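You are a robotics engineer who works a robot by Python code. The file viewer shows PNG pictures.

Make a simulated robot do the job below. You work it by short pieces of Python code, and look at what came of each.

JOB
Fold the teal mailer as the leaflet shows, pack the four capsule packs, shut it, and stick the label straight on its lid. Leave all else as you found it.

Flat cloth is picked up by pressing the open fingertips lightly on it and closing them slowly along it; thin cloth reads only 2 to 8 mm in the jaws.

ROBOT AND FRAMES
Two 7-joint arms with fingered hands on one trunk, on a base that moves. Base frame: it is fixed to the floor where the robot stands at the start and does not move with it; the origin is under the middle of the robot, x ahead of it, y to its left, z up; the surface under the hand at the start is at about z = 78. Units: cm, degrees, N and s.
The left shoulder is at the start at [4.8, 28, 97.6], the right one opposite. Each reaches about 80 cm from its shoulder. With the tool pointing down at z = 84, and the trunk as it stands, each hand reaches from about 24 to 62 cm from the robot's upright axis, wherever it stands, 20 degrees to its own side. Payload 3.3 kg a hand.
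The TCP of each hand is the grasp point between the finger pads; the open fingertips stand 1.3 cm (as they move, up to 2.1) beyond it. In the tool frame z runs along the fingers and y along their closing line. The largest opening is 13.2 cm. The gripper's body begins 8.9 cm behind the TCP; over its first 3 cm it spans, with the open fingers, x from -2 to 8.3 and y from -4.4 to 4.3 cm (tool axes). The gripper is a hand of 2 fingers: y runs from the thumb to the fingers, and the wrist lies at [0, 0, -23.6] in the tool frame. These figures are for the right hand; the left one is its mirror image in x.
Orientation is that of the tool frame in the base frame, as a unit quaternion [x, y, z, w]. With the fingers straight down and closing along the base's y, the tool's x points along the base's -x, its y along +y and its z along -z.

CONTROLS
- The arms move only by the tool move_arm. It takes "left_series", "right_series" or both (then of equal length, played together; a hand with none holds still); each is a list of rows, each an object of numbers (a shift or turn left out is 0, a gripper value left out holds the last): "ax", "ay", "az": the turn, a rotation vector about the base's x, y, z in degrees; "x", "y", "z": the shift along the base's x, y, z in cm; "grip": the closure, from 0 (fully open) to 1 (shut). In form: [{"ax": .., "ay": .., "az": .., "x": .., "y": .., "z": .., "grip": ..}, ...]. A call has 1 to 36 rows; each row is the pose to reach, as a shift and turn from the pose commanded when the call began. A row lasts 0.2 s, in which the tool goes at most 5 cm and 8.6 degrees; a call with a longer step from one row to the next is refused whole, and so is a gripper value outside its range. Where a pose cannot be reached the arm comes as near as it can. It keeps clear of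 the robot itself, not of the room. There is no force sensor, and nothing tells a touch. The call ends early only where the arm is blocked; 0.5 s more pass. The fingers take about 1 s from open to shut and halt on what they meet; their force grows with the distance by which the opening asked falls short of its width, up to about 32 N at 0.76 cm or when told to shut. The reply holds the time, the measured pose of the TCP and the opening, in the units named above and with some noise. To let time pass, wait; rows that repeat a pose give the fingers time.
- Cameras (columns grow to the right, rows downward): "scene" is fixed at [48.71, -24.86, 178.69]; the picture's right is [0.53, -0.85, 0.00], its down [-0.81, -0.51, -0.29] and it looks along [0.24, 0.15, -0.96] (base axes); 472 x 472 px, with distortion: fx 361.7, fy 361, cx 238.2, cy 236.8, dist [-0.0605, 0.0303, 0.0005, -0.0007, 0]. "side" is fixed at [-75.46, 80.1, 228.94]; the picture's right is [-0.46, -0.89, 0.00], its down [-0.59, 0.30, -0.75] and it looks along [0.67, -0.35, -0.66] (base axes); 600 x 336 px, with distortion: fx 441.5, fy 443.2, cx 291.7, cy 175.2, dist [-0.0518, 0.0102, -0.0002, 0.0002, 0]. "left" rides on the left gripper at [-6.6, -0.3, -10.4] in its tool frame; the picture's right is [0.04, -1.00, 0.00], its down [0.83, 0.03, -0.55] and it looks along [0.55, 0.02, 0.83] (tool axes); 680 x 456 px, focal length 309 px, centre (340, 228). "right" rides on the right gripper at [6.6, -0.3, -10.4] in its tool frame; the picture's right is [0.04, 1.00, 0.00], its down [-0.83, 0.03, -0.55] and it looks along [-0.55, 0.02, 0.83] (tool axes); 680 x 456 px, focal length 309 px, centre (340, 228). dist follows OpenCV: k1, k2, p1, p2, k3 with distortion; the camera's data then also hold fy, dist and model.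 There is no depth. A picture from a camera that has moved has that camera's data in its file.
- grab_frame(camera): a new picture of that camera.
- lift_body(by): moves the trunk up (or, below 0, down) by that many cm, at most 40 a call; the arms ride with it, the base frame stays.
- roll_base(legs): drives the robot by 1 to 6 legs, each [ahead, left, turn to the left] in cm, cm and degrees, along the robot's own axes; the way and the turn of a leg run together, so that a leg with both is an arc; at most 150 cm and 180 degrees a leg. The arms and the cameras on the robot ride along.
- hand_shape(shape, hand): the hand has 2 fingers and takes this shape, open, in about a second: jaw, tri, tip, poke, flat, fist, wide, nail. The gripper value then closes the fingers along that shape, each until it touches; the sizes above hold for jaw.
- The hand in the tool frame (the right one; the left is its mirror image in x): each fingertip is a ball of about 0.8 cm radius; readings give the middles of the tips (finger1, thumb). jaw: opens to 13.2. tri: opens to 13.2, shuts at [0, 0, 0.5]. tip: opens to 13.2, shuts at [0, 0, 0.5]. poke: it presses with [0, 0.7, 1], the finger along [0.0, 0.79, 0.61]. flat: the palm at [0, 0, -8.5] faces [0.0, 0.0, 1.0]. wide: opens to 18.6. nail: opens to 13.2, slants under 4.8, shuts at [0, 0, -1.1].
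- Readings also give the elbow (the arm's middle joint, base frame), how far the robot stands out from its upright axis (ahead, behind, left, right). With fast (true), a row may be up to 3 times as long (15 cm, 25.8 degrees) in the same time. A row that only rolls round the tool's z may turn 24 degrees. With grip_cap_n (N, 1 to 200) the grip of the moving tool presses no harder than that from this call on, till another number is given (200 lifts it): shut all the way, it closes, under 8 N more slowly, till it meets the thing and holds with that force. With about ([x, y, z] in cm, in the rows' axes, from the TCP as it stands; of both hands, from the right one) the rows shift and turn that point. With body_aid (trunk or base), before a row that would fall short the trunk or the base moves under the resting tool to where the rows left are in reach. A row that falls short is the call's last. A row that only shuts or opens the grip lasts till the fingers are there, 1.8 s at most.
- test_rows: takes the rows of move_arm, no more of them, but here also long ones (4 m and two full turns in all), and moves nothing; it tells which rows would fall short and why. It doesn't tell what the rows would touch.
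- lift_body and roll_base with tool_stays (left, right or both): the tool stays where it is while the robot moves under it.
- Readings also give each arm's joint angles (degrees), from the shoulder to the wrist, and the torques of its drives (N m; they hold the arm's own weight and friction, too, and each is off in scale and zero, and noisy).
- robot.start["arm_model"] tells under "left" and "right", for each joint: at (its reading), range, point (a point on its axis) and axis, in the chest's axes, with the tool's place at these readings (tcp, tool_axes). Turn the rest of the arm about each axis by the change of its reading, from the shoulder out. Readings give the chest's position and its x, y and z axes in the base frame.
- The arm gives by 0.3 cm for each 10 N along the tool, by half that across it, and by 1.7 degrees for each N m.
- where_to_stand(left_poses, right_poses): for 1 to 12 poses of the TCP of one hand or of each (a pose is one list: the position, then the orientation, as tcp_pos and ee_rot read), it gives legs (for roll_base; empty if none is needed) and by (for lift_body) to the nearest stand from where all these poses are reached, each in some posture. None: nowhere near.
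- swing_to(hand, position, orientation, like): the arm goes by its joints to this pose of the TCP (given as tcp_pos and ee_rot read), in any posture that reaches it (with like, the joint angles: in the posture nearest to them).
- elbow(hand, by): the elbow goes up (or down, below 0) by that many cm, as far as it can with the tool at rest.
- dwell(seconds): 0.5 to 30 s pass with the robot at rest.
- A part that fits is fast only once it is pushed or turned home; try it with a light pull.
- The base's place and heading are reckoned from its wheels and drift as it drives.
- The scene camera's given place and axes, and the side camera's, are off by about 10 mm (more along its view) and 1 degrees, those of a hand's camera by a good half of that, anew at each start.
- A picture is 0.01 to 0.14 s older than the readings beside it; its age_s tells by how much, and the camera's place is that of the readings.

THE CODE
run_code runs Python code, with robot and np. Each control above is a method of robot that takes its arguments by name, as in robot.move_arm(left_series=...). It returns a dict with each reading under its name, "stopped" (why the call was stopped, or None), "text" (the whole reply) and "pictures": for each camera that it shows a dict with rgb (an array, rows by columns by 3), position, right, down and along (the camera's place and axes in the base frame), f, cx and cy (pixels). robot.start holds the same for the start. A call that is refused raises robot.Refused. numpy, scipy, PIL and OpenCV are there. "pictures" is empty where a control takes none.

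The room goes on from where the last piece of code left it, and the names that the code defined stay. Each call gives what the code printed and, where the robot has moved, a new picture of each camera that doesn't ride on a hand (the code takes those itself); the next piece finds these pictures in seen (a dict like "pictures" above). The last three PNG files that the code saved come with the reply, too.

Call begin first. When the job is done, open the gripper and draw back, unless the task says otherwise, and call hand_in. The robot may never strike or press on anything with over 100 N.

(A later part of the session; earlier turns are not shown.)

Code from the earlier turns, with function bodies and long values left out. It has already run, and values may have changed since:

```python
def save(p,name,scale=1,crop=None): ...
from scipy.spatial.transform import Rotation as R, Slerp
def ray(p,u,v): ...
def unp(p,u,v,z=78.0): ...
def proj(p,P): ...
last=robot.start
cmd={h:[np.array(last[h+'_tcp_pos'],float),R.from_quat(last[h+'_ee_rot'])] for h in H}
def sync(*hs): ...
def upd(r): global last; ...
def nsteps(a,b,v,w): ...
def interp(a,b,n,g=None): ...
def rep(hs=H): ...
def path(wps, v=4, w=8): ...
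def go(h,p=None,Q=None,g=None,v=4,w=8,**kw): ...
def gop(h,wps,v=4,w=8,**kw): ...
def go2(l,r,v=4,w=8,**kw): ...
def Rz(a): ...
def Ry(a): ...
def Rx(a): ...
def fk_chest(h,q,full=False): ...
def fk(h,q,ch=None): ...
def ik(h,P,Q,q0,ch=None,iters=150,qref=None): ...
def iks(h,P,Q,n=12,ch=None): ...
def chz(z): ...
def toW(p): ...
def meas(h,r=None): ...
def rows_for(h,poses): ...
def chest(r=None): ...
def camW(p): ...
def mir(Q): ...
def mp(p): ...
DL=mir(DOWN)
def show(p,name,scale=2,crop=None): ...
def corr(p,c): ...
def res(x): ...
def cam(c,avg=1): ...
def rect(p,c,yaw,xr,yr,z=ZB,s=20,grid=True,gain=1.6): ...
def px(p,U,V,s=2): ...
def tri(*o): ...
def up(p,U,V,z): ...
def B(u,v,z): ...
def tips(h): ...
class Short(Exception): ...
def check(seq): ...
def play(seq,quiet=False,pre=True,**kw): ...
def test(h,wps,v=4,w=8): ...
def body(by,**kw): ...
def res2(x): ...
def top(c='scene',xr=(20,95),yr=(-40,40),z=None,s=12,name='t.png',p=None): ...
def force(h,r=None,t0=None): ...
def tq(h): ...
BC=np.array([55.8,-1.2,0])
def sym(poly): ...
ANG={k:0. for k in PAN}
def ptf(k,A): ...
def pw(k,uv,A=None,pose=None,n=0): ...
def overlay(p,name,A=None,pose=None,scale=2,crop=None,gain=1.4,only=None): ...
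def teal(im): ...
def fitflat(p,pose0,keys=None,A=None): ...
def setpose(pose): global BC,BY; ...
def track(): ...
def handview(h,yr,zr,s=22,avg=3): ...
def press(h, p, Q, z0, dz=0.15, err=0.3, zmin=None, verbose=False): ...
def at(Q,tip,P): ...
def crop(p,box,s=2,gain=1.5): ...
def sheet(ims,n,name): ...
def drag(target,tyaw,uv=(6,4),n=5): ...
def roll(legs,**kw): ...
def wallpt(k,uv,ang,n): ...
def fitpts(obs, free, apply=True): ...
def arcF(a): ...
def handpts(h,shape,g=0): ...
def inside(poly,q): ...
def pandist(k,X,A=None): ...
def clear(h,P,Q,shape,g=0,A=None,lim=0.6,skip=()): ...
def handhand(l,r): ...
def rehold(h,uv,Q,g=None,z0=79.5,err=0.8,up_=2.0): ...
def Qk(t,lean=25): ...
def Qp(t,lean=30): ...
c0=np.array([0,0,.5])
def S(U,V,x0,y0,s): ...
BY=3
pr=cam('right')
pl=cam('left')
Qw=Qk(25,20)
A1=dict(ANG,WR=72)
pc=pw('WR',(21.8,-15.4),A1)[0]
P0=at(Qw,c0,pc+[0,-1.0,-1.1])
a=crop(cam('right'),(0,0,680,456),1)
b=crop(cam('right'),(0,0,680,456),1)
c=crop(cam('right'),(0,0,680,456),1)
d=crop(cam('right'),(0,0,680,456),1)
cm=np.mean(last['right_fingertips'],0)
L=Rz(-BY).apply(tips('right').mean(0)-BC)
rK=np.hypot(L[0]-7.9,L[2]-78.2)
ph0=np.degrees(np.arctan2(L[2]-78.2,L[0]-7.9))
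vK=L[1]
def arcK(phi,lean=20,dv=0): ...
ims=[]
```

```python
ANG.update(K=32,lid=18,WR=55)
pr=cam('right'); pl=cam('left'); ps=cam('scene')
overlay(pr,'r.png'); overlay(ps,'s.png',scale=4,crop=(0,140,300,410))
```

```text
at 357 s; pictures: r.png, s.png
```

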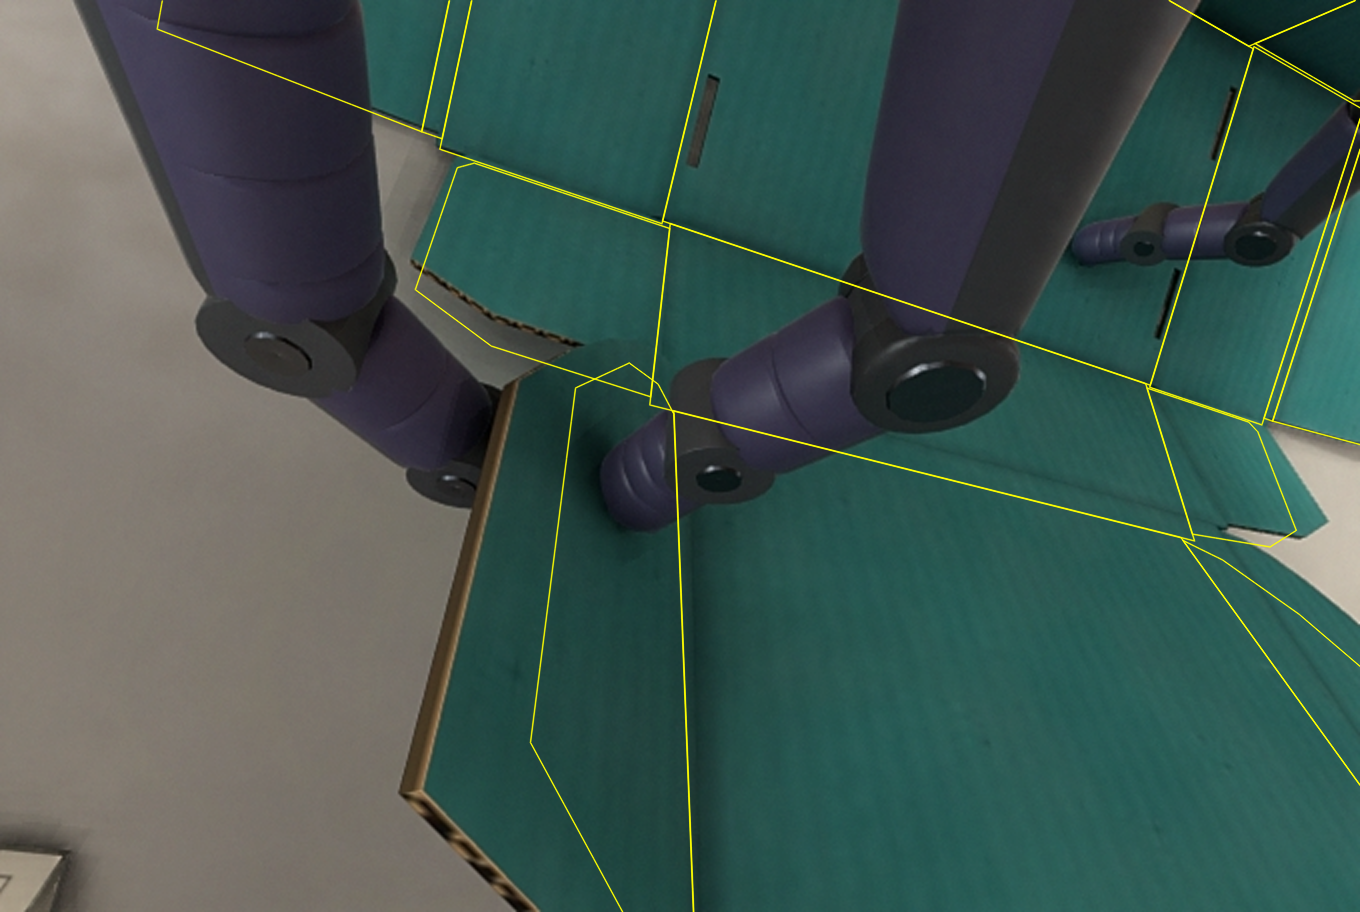

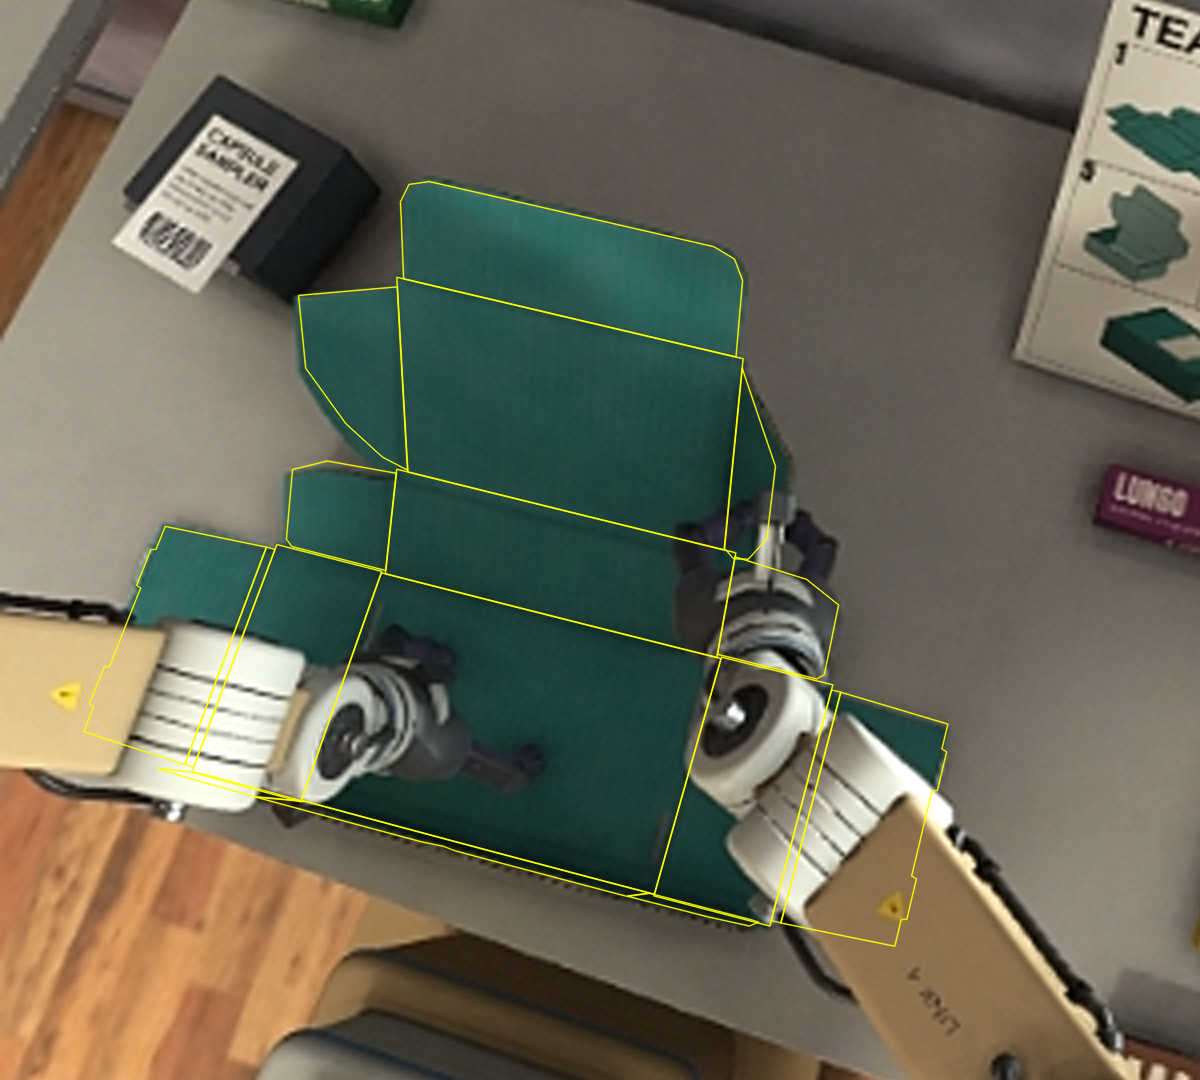

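```python
def arcK(phi,lean=20,dv=0):
    t=25+0.4*(phi-ph0); Q=Qk(t,lean); a=np.radians(phi); r=rK-0.2*min(1,(phi-ph0)/30)
    return (at(Q,cm,B(7.9+r*np.cos(a),vK+dv,78.2+r*np.sin(a))),Q)
for ph in (90,100,106): print(handhand((*meas('left'),'jaw',.45),(*arcK(ph),'jaw',1)),clear('right',*arcK(ph),'jaw',1,dict(ANG,K=ph-15,lid=7,WR=45),lim=.5,skip=('WR',)),clear('left',*meas('left'),'jaw',.45,dict(ANG,K=ph-15,lid=7),lim=3,skip=('base','table','F')))
gop('right',[arcK(a) for a in (62,70,78,86)],v=.7); a=crop(cam('right'),(0,0,680,456),1)
gop('right',[arcK(a) for a in (92,98,104)],v=.7)
upd(robot.dwell(seconds=3))
ANG.update(K=88,lid=5,WR=45)
pr=cam('right'); pl=cam('left'); ps=cam('scene')
overlay(pr,'r.png'); overlay(ps,'s.png',scale=4,crop=(0,140,300,410))
```

```text
(10.1, 'palm', 'thprox') {} {}
(9.0, 'palm', 'thprox') {} {}
(8.7, 'palm', 'thprox') {} {'T:wrist2': 2.8}
right at [ 48.55 -11.92  93.16] err [ 0.19 -0.12  0.17] rot err 0.4 open 0.57 j [93, 38, -121, 121, -12, -48, -143]
Traceback (most recent call last):
  File "code64", line 7, in <module>
    gop('right',[arcK(a) for a in (92,98,104)],v=.7)
    ~~~^^^^^^^^^^^^^^^^^^^^^^^^^^^^^^^^^^^^^^^^^^^^^
  File "code3", line 57, in gop
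    def gop(h,wps,v=4,w=8,**kw): return play(path({h:wps},v,w),**kw)
                                        ~~~~^^^^^^^^^^^^^^^^^^^^^^^^
  File "code23", line 12, in play
    if not ok: raise Short(t)
               ^^^^^^^^^^^^^^
Short: right hand would fall short: row 9 (row 9: joint 3, 7 at its end (1 is at the shoulder); short by 0.4 cm and 1.0 degrees; another posture of the arm reaches the last pose; with body_aid the robot looks for a place from which the rows are in reach)
at 360 s; pictures: scene, side
```

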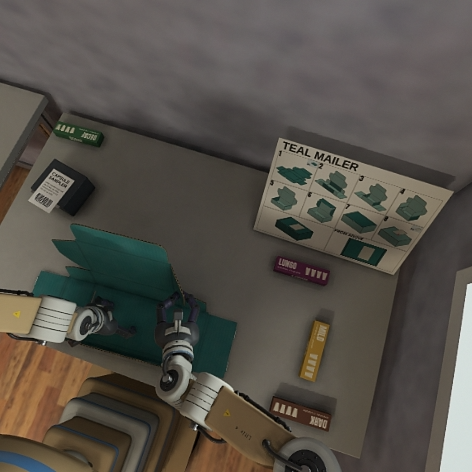

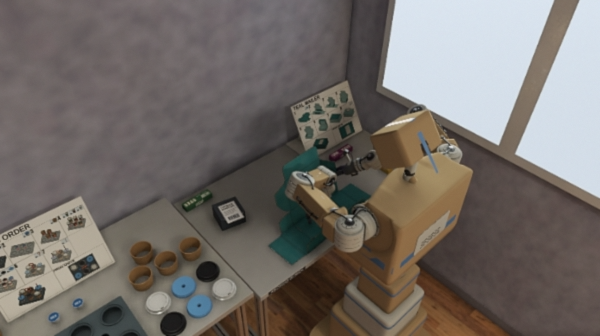

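```python
def poseK(phi,t,lean,yaw,dv=0):
    Q=Rz(yaw)*Qk(t,lean); a=np.radians(phi); r=rK-0.2
    return (at(Q,cm,B(7.9+r*np.cos(a),vK+dv,78.2+r*np.sin(a))),Q)
def wingerr(Q,a,w=45):
    Rk,_=ptf('WR',dict(ANG,K=a,lid=0,WR=w)); n=Rz(BY).apply(-Rk[:,2]); return round(np.degrees(np.arccos(Q.apply([0,1,0])@n)))
print(wingerr(cmd['right'][1],78))
for t,lean,yaw in ((51,20,0),(45,20,0),(45,20,10),(45,30,0),(40,25,15),(51,20,-10),(51,10,10),(35,20,20)):
    ok,tx=check(path({'right':[poseK(97,(t+51)/2,(lean+20)/2,yaw/2),poseK(108,t,lean,yaw)]},1,4)); print(t,lean,yaw,ok,wingerr(poseK(108,t,lean,yaw)[1],100),tx[25:90],clear('right',*poseK(108,t,lean,yaw),'jaw',1,dict(ANG,K=94,lid=6,WR=45),lim=.5,skip=('WR',)))
```

```text
28
51 20 0 True 35  {}
45 20 0 True 37  {}
45 20 10 True 29  {}
45 30 0 True 35  {}
40 25 15 True 29  {}
51 20 -10 True 43  {}
51 10 10 True 30  {}
35 20 20 True 27  {}
at 360 s; pictures: scene, side
```

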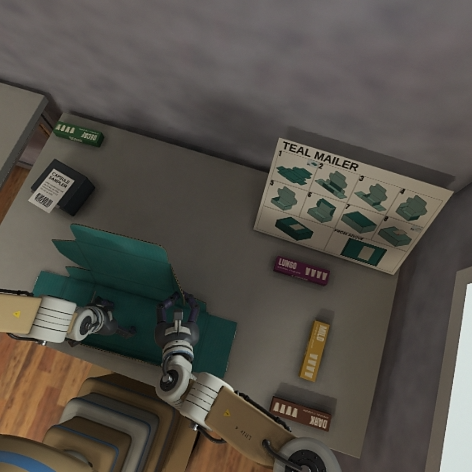

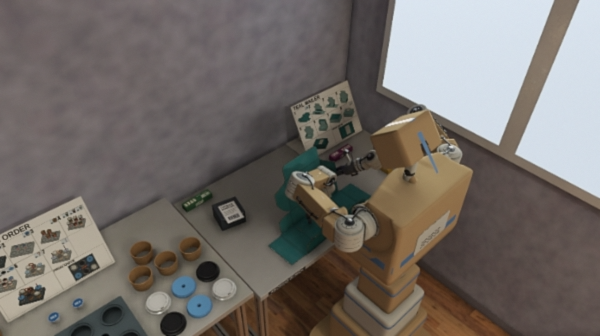

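```python
gop('right',[poseK(96,48,20,5),poseK(106,45,20,10)],v=.7,w=2)
upd(robot.dwell(seconds=3))
ANG.update(K=91,lid=5,WR=45)
pr=cam('right'); pl=cam('left'); ps=cam('scene')
overlay(pr,'r.png'); overlay(ps,'s.png',scale=4,crop=(0,140,300,410)); overlay(pl,'l.png',scale=1.5)
```

```text
right at [ 43.26 -12.37  92.77] err [-0.03 -0.13  0.26] rot err 0.8 open 0.54 j [96, 45, -122, 127, -16, -37, -146]
at 365 s; pictures: scene, side, r.png, s.png, l.png
```

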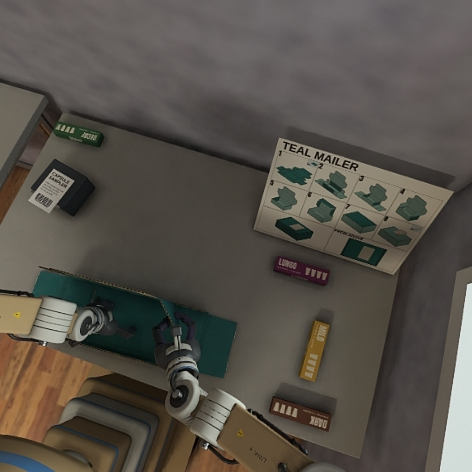

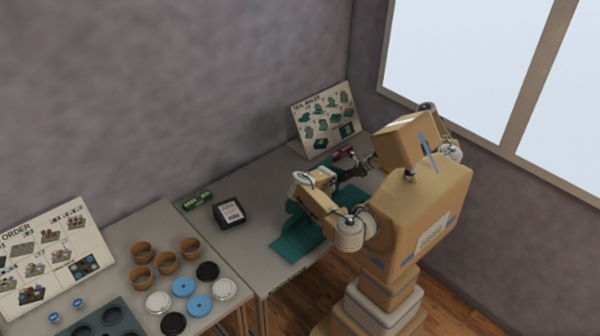

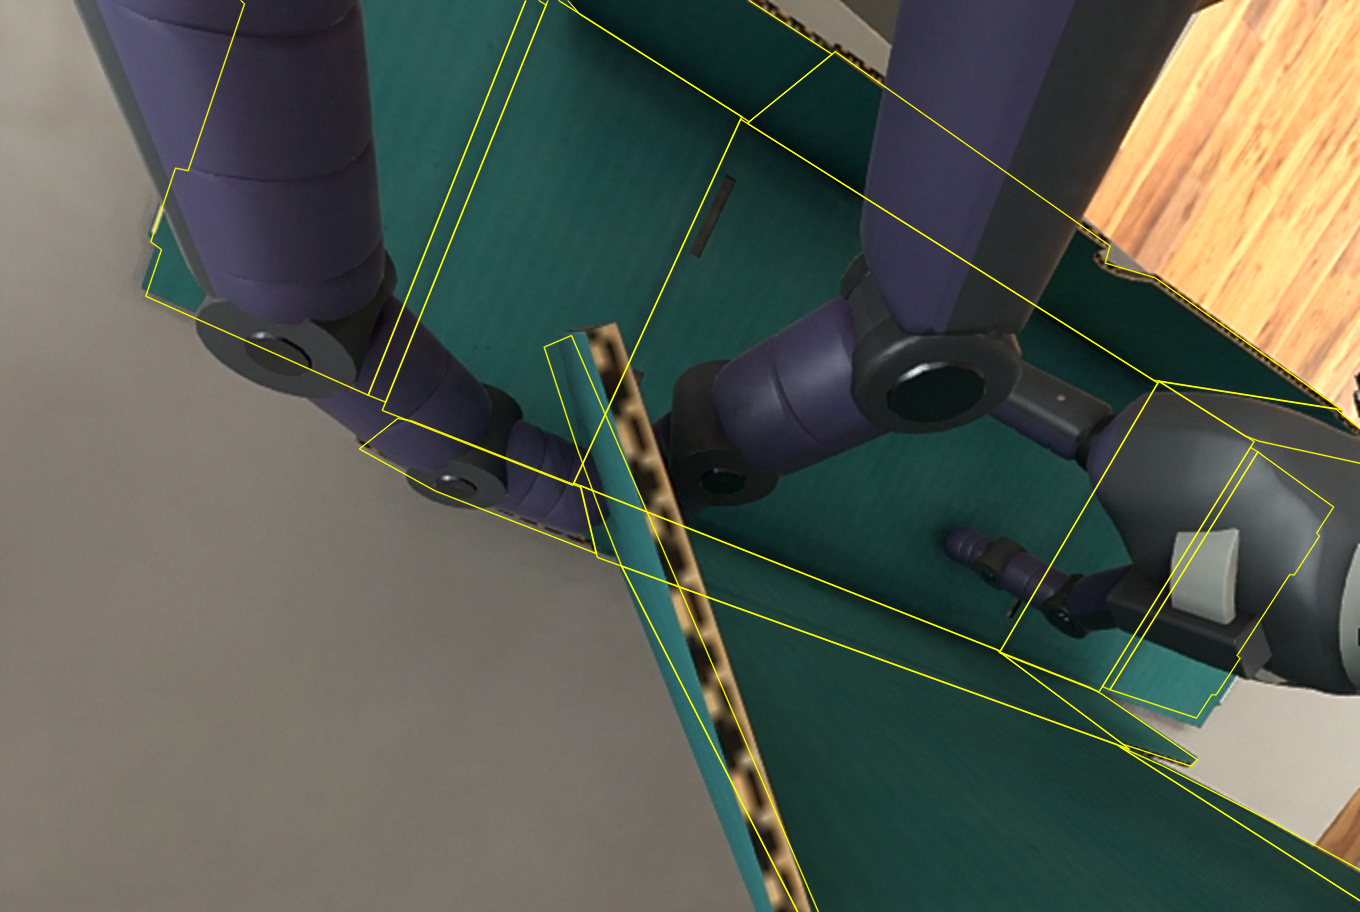

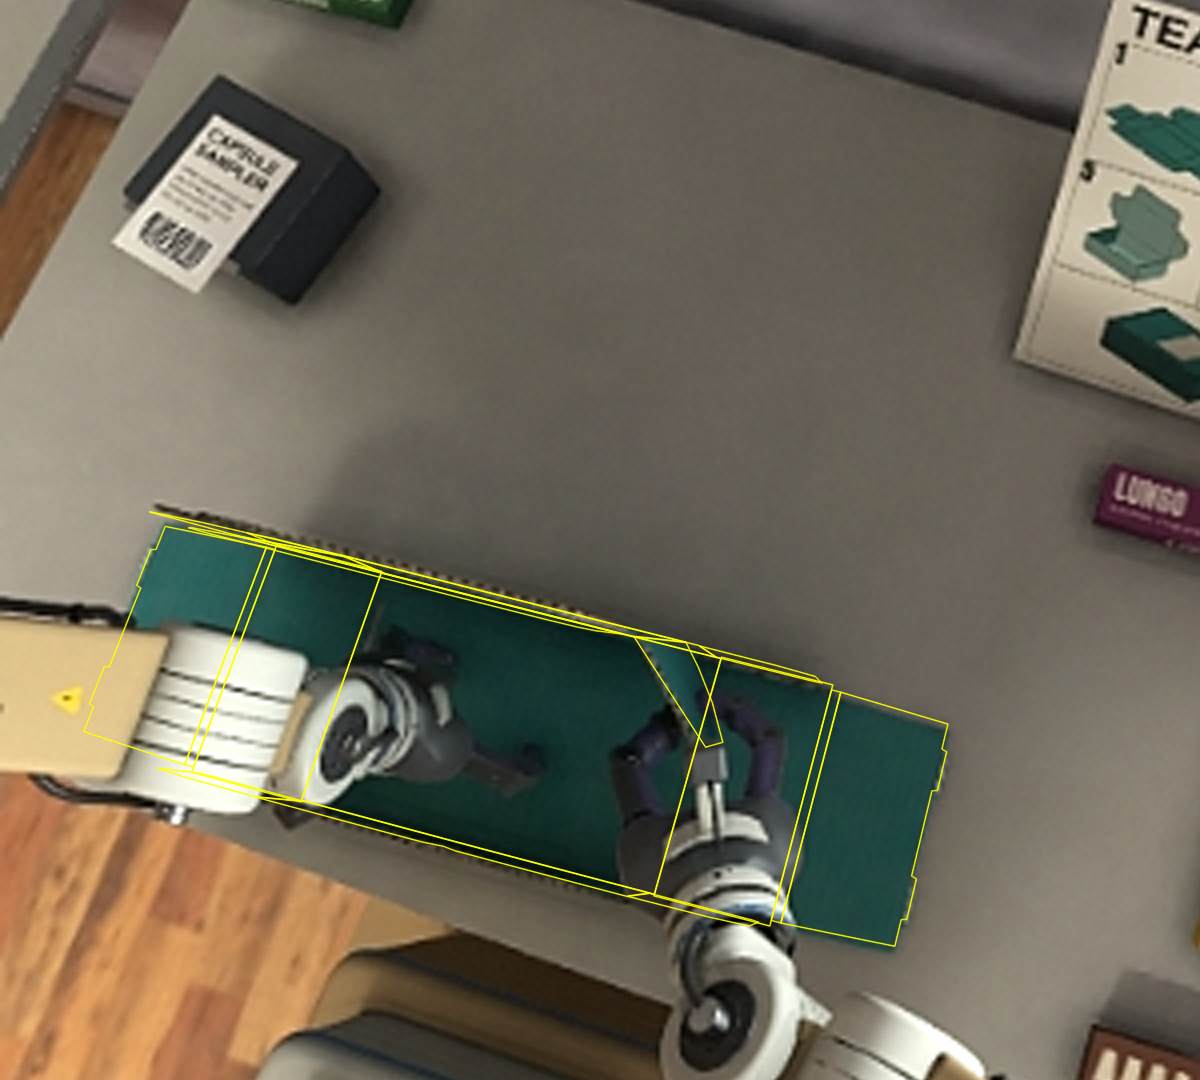

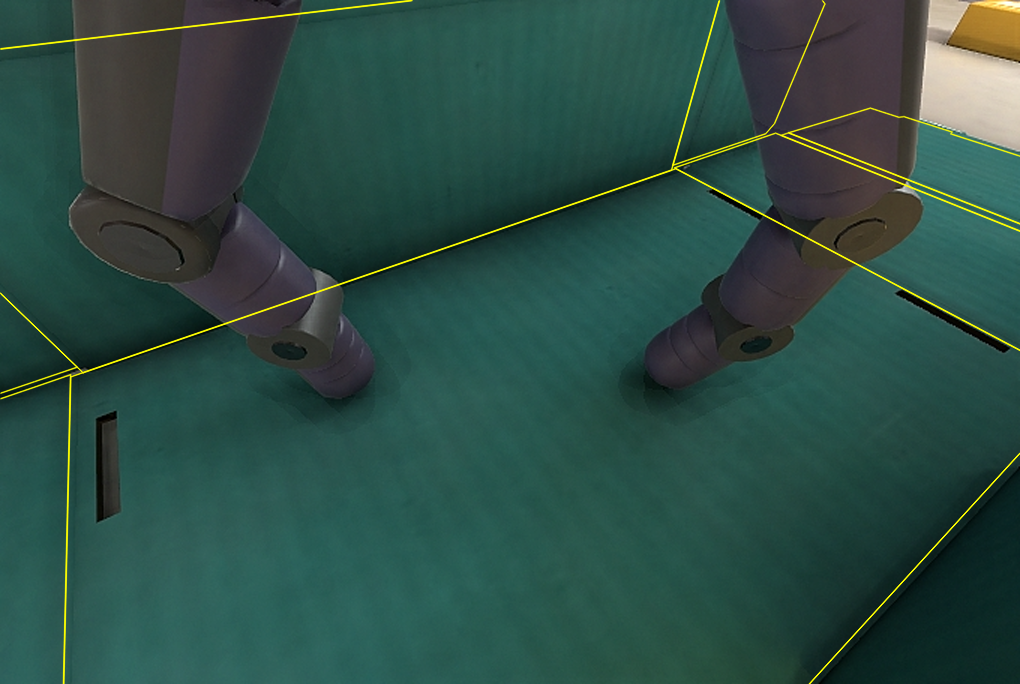

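```python
def Qfrom(d,y):
    z=-np.array(d,float); z/=np.linalg.norm(z); y=np.array(y,float); y=y-z*(y@z); y/=np.linalg.norm(y)
    return R.from_matrix(np.c_[np.cross(y,z),y,z])
def wingn(a,w=47):
    Rk,_=ptf('WR',dict(ANG,K=a,lid=0,WR=w)); return Rz(BY).apply(-Rk[:,2])
def posePhi(phi,Q):
    a=np.radians(phi); r=rK-0.2
    return (at(Q,cm,B(7.9+r*np.cos(a),vK,78.2+r*np.sin(a))),Q)
Qnow=cmd['right'][1]; print(-Qnow.apply([0,0,1]),Qnow.apply([0,1,0]))
for d in ((-.65,-.42,.63),(-.55,-.45,.7),(-.6,-.55,.58),(-.5,-.3,.8),(-.7,-.6,.4)):
  for mix in (0.,.5):
    Qe=Qfrom(d,wingn(140)*(1-mix)+mix*Qnow.apply([0,1,0])); sl=Slerp([106,150],R.concatenate([Qnow,Qe]))
    wp=[posePhi(a,sl(a)) for a in np.linspace(106,150,7)[1:]]
    ok,tx=check(path({'right':wp},2,6)); print(d,mix,ok,wingerr(Qe,140),tx[29:100],clear('right',*wp[-1],'jaw',1,dict(ANG,K=135,lid=5,WR=47),lim=.3))
```

```text
[-0.56 -0.49  0.66] [ 0.46 -0.85 -0.24]
(-0.65, -0.42, 0.63) 0.0 False 17 row 6, 7, 8, 9, 10, 11, 12 (row 6: joint 7 at its end (1 is at the shou {'F:thmid': -0.6, 'F:thdist': -0.1, 'eFR:thmid': -1.0, 'eFR:thdist': -0.3, 'WR:f1mid': 0.1, 'WR:f1dist': -0.7, 'WR:f1distTIP': -0.8}
(-0.65, -0.42, 0.63) 0.5 False 28 row 4, 5, 6 (row 4: joint 7 at its end (1 is at the shoulder); short by {'F:thmid': -0.6, 'F:thdist': 0.0, 'eFR:thmid': -0.4, 'eFR:thdist': 0.1, 'WR:f1mid': 0.1, 'WR:f1dist': -0.7, 'WR:f1distTIP': -0.8}
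(-0.55, -0.45, 0.7) 0.0 False 24 row 7, 8, 9, 10, 11, 12 (row 7: joint 7 at its end (1 is at the shoulde {'F:thmid': -0.4, 'F:thdist': -0.0, 'eFR:thmid': -1.0, 'eFR:thdist': -0.4, 'WR:f1mid': 0.2, 'WR:f1dist': -0.6, 'WR:f1distTIP': -0.8}
(-0.55, -0.45, 0.7) 0.5 False 32 row 5, 6 (row 5: joint 3, 7 at its end (1 is at the shoulder); short by {'F:thmid': -0.3, 'F:thdist': 0.1, 'eFR:thmid': -0.2, 'eFR:thdist': 0.1, 'WR:f1mid': 0.1, 'WR:f1dist': -0.7, 'WR:f1distTIP': -0.8}
(-0.6, -0.55, 0.58) 0.0 False 23 row 5, 6, 7, 8, 9, 10, 11, 12 (row 5: joint 7 at its end (1 is at the s {'F:thmid': -0.2, 'F:thdist': 0.1, 'eFR:thmid': -1.2, 'eFR:thdist': -0.5, 'WR:f1mid': 0.2, 'WR:f1dist': -0.6, 'WR:f1distTIP': -0.8}
(-0.6, -0.55, 0.58) 0.5 False 33 row 3, 4, 5, 6 (row 3: joint 7 at its end (1 is at the shoulder); short {'F:thmid': -0.5, 'F:thdist': -0.0, 'eFR:thmid': -0.4, 'eFR:thdist': -0.1, 'WR:f1mid': 0.1, 'WR:f1dist': -0.7, 'WR:f1distTIP': -0.8}
(-0.5, -0.3, 0.8) 0.0 True 23  {'F:thmid': -0.7, 'F:thdist': -0.1, 'eFR:thmid': -0.7, 'eFR:thdist': -0.2, 'WR:f1mid': 0.2, 'WR:f1dist': -0.6, 'WR:f1distTIP': -0.8}
(-0.5, -0.3, 0.8) 0.5 True 30  {'F:thmid': -0.1, 'F:thdist': 0.3, 'eFR:thmid': 0.0, 'WR:f1mid': 0.1, 'WR:f1dist': -0.7, 'WR:f1distTIP': -0.8}
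(-0.7, -0.6, 0.4) 0.0 False 16 row 4, 5, 6, 7, 8, 9, 10, 11, 12 (row 4: joint 3, 7 at its end (1 is at {'F:thmid': -0.2, 'F:thdist': 0.1, 'eFR:thmid': -1.1, 'eFR:thdist': -0.4, 'WR:f1mid': 0.1, 'WR:f1dist': -0.7, 'WR:f1distTIP': -0.8}
(-0.7, -0.6, 0.4) 0.5 False 29 row 2, 3, 4, 5, 6 (row 2: joint 7 at its end (1 is at the shoulder); sh {'F:thmid': -0.6, 'F:thdist': -0.1, 'eFR:thmid': -0.9, 'eFR:thdist': -0.2, 'WR:f1mid': 0.0, 'WR:f1dist': -0.7, 'WR:f1distTIP': -0.8}
at 365 s; pictures: scene, side
```

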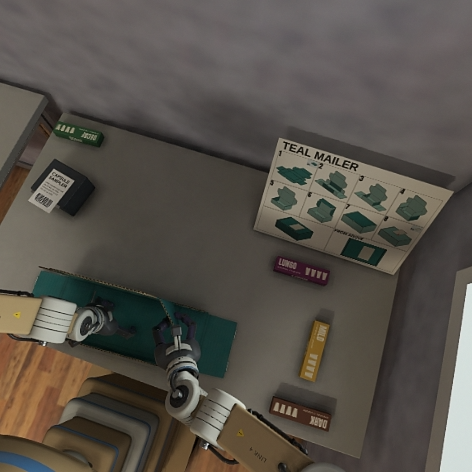

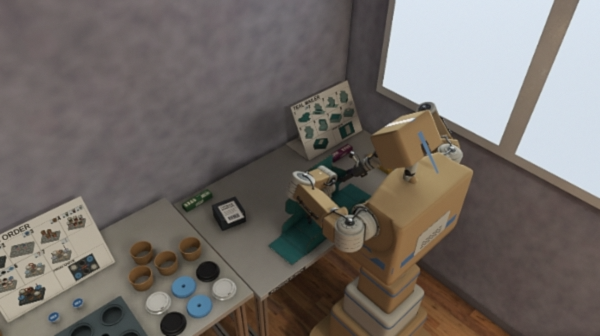

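```python
gop('right',[poseK(96,47,20,7),poseK(86,47,20,4)],v=.8,w=2)
go('right',g=0.85,quiet=True); go('right',g=0.55,quiet=True)
P,Q=cmd['right']; go('right',P+Q.apply([0,1,-7]),quiet=True)
ANG.update(K=68,lid=0,WR=35)
pr=cam('right'); pl=cam('left'); ps=cam('scene')
overlay(pr,'r.png'); overlay(ps,'s.png',scale=4,crop=(0,140,300,410))
```

```text
right at [ 48.22 -11.94  93.14] err [-0.12 -0.1   0.12] rot err 0.2 open 0.55 j [97, 38, -120, 119, -19, -38, -139]
at 372 s; pictures: scene, side, r.png, s.png
```

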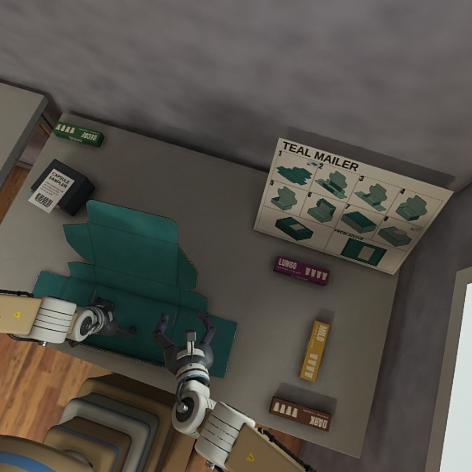

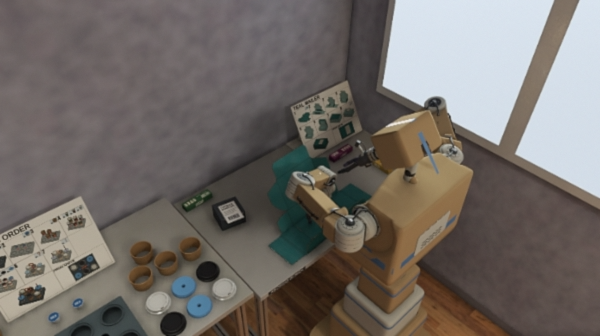

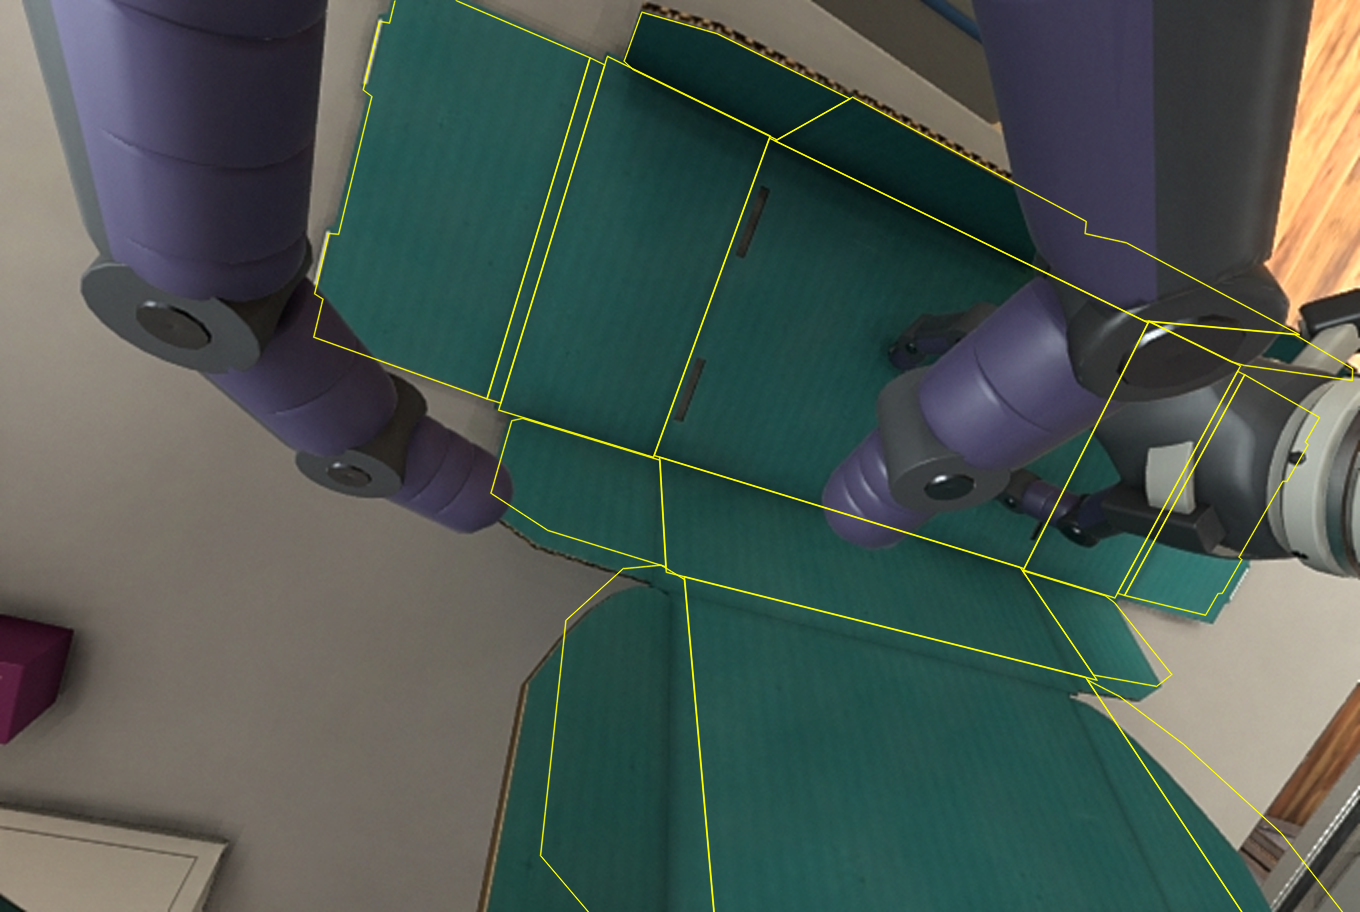

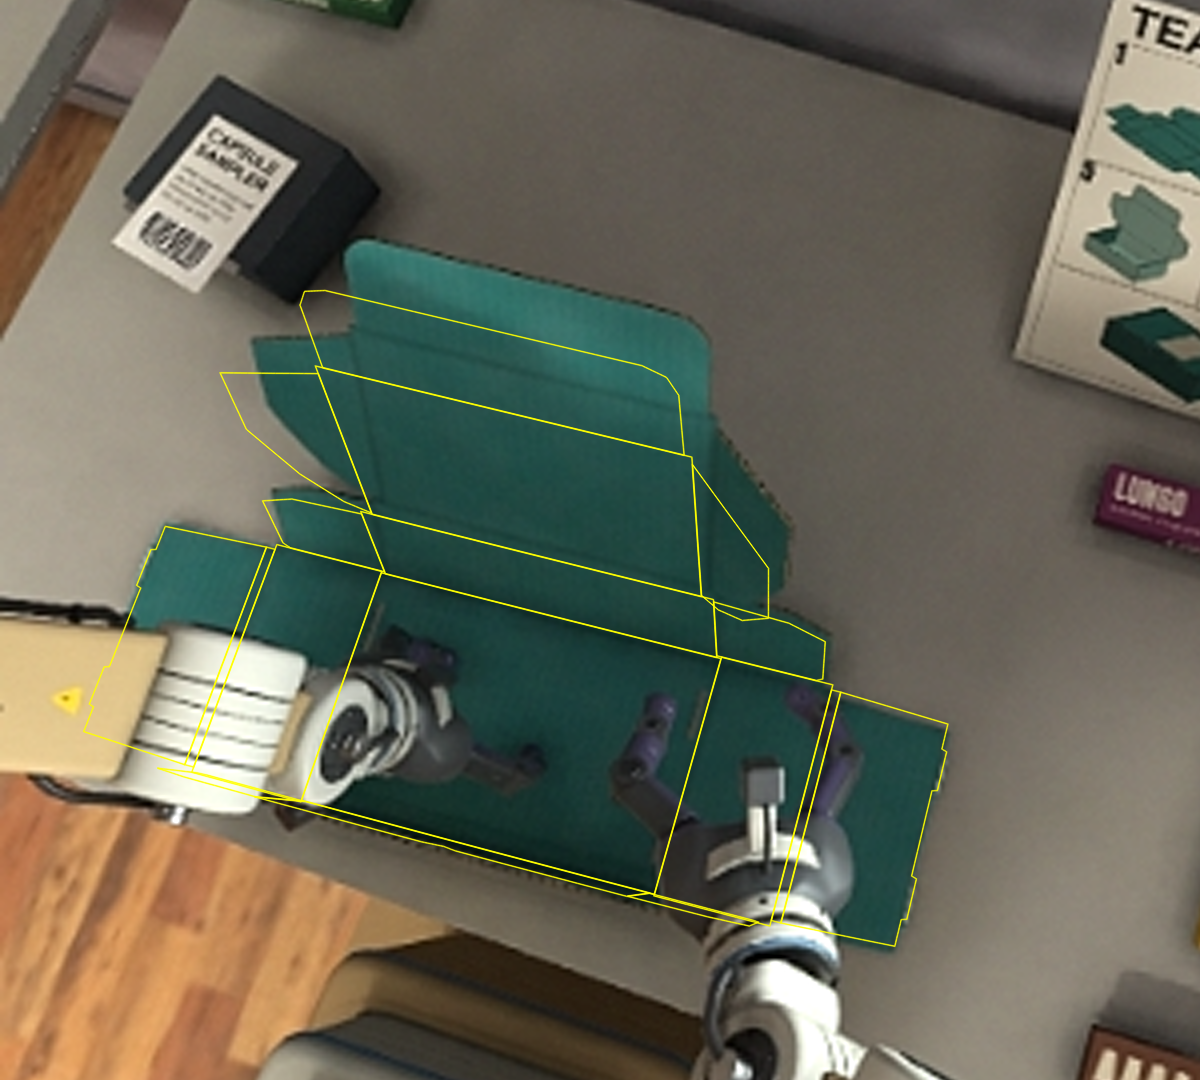

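```python
fitpts([(pr,'base',(-4.2,-11.67),752,222),(pr,'base',(4.2,-11.67),690,390),(pr,'lid',(15.9,-11.2),668,594),(pr,'lid',(15.9,11.2),1070,694),(pr,'WR',(22.4,-18.05),524,684),(pr,'eFR',(-13.85,-19.45),645,7),(ps,'WL',(28,18.05),*S(251,339,0,140,4)),(pr,'IL',(7.3,28.35),1212,622)],['x','y','a','K','lid','WR','F'])
go('left',cmd['left'][0]+[0,0,11],quiet=True); go('left',(38,22,92),Rz(-100)*Ry(-25)*DL,g=0.2,quiet=True)
go('right',(44,-27,92),Qk(10,20),g=1.0,quiet=True)
Qe=Qk(10,10); P=B(10.2,-25.5,0)
print(clear('right',P+[0,0,79.3],Qe,'jaw',1,lim=1))
go('right',P+[0,0,84],Qe,quiet=True)
z=press('right',P,Qe,79.8,dz=.1,err=0.1)
piv=B(0,8,0)
wp=[(piv+Rz(-a).apply(P-piv)+[0,0,z+.1],Rz(-a)*Qe) for a in (3,6,9,12)]
gop('right',wp,v=.7)
setpose((BC[0]-1.3,BC[1],BY-9)); ps=cam('scene'); overlay(ps,'s.png',scale=4,crop=(0,140,300,410))
```

```text
{'x': 39.06, 'y': 0.52, 'a': 3.6, 'K': 60.09, 'lid': -0.97, 'WR': 30.45, 'F': 89.91} res [-0.3 -0.6  0.  -0.  -1.9 -0.2  1.1  0.7  0.1  0.2  0.1  0.  -0.1 -0.7  4.6  1.7]
{'table:thdistTIP': 0.1, 'table:f1mid': 0.7, 'table:f1dist': 0.4, 'table:f1distTIP': -0.1}
right pressed: cmd z 79.70 lag 0.20 tips [ 51.03 -25.05  79.32  50.95 -24.13  79.58]
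right at [ 43.82 -26.21  79.96] err [ 0.07 -0.08  0.16] rot err 0.3 open 0.0 j [94, 39, -124, 98, -45, -8, -115]
at 383 s; pictures: scene, side, s.png
```

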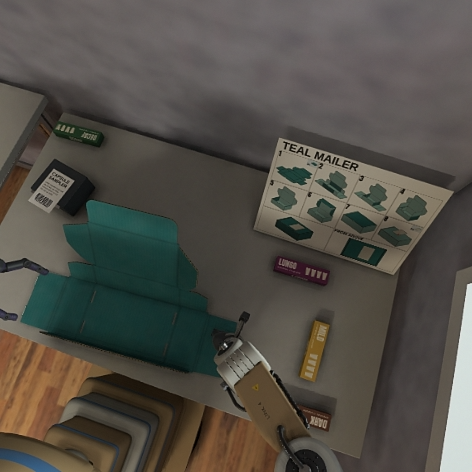

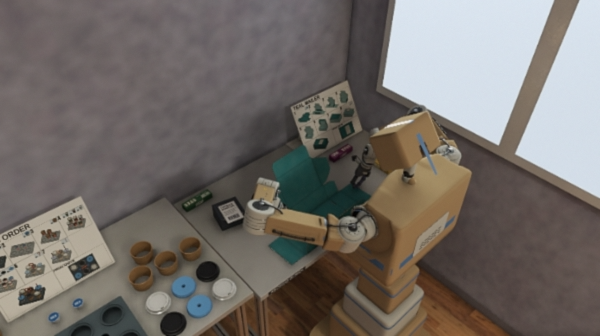

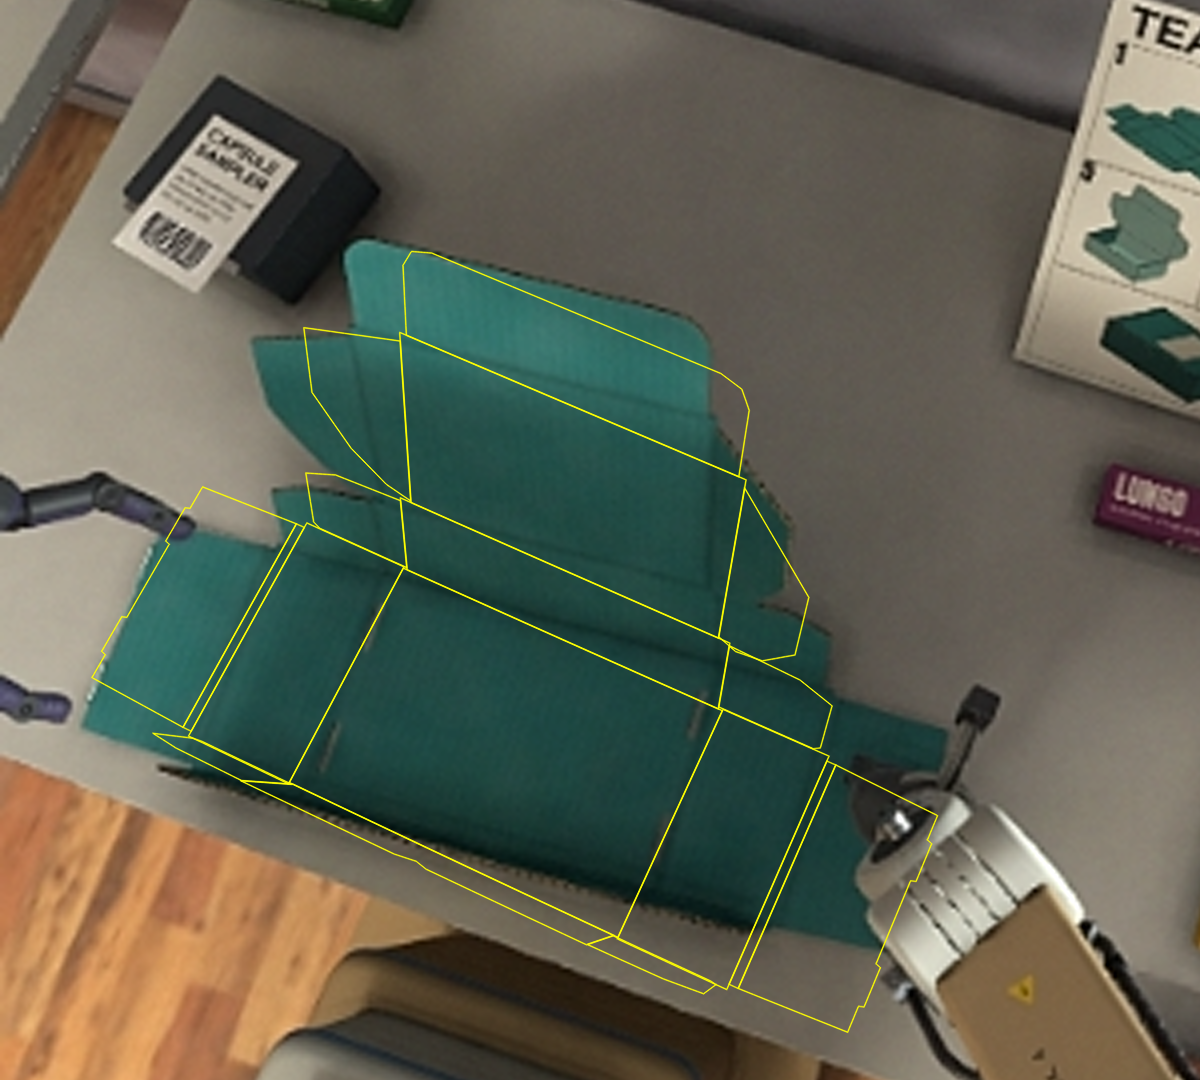

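```python
setpose((39.06,0.52,3.6))
go('right',cmd['right'][0]+[0,0,2],quiet=True); go('right',P+[0,0,82],Qe,quiet=True)
for z in (79.5,79.3,79.1,78.95):
    go('right',P+[0,0,z],v=1,quiet=True); print(z,meas('right')[0][2],tips('right')[:,2])
z=79.05
wp=[(piv+Rz(-a).apply(P-piv)+[0,0,z],Rz(-a)*Qe) for a in (3,6,9,12)]
gop('right',wp,v=.7)
setpose((BC[0]-1.3,BC[1],BY-9)); ps=cam('scene'); overlay(ps,'s.png',scale=4,crop=(0,140,300,410))
```

```text
79.5 79.56999999999998 [78.99 79.25]
79.3 79.51999999999998 [78.94 79.2 ]
79.1 79.61999999999999 [79.01 79.3 ]
78.95 79.57999999999998 [79.1  79.26]
right at [ 43.98 -26.06  79.41] err [0.22 0.07 0.36] rot err 0.5 open 0.0 j [92, 39, -122, 97, -45, -8, -116]
at 390 s; pictures: scene, side, s.png
```

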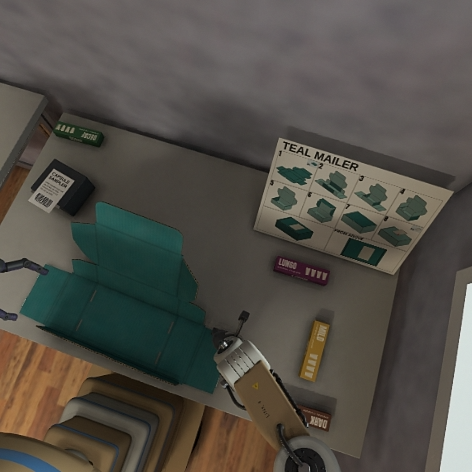

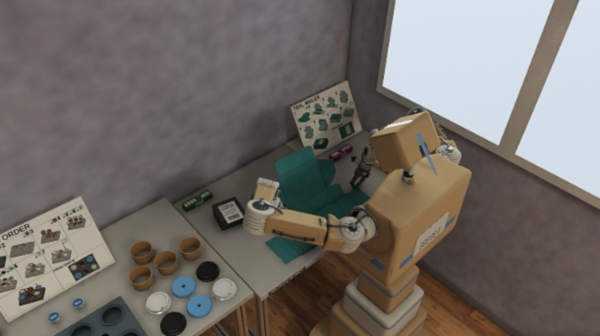

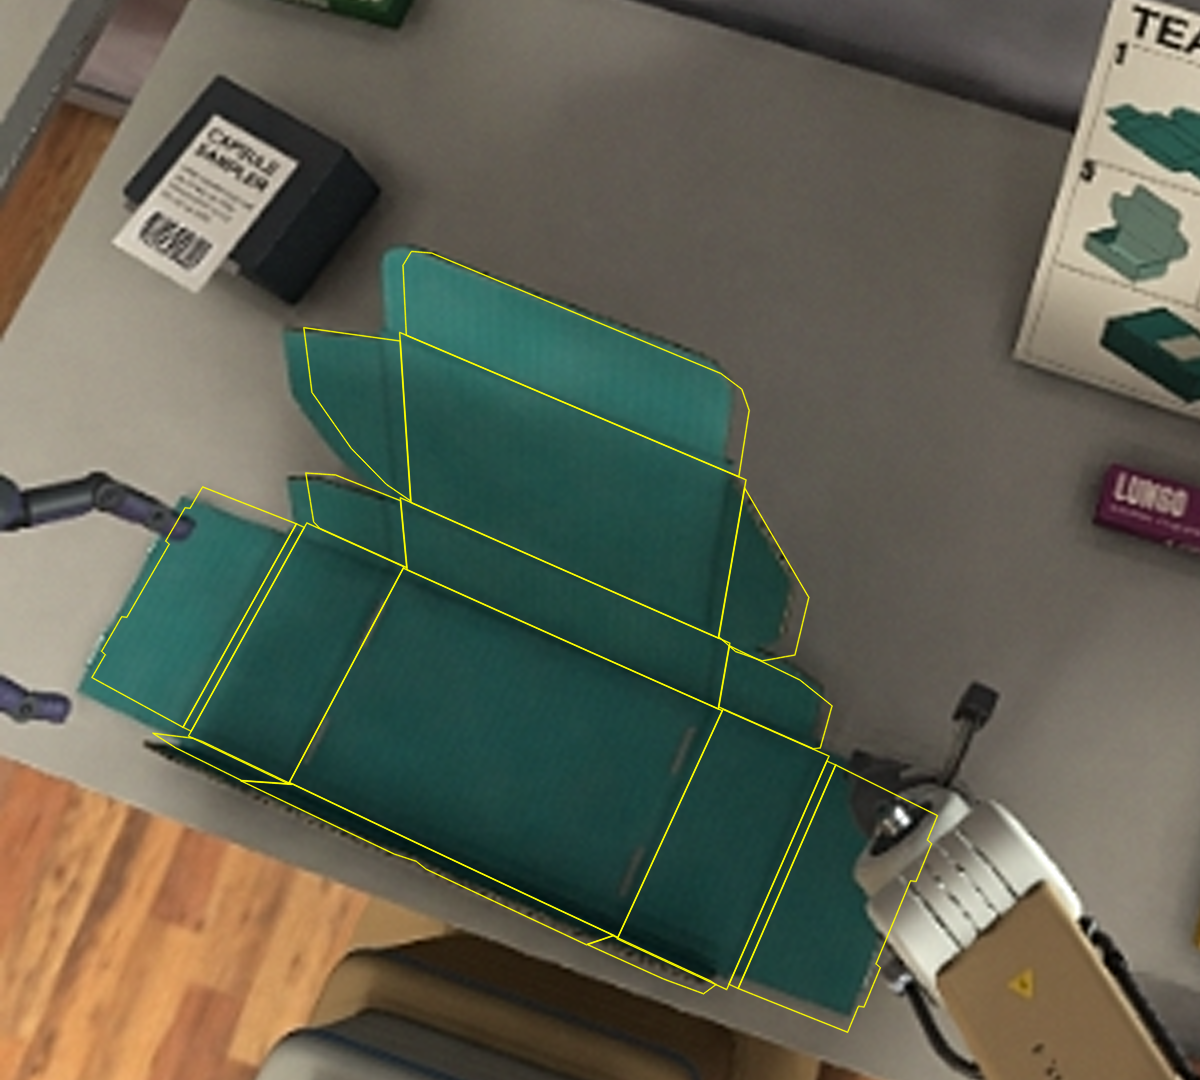

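```python
z=79.3
wp=[(piv+Rz(-a).apply(P-piv)+[0,0,z],Rz(-12)*Qe) for a in (13,16,19,23)]
gop('right',wp,v=.7)
go('right',cmd['right'][0]+[2,-1,0.3],quiet=True); go('right',cmd['right'][0]+[2,-4,9],quiet=True)
setpose((36.5,1,-15)); ps=cam('scene'); pr=cam('right'); pl=cam('left'); overlay(ps,'s.png',scale=4,crop=(0,140,300,410)); overlay(pl,'l.png')
```

```text
right at [ 37.05 -26.54  79.42] err [-0.   -0.06  0.12] rot err 0.4 open 0.0 j [92, 46, -123, 115, -47, -19, -111]
at 395 s; pictures: scene, side, s.png, l.png
```

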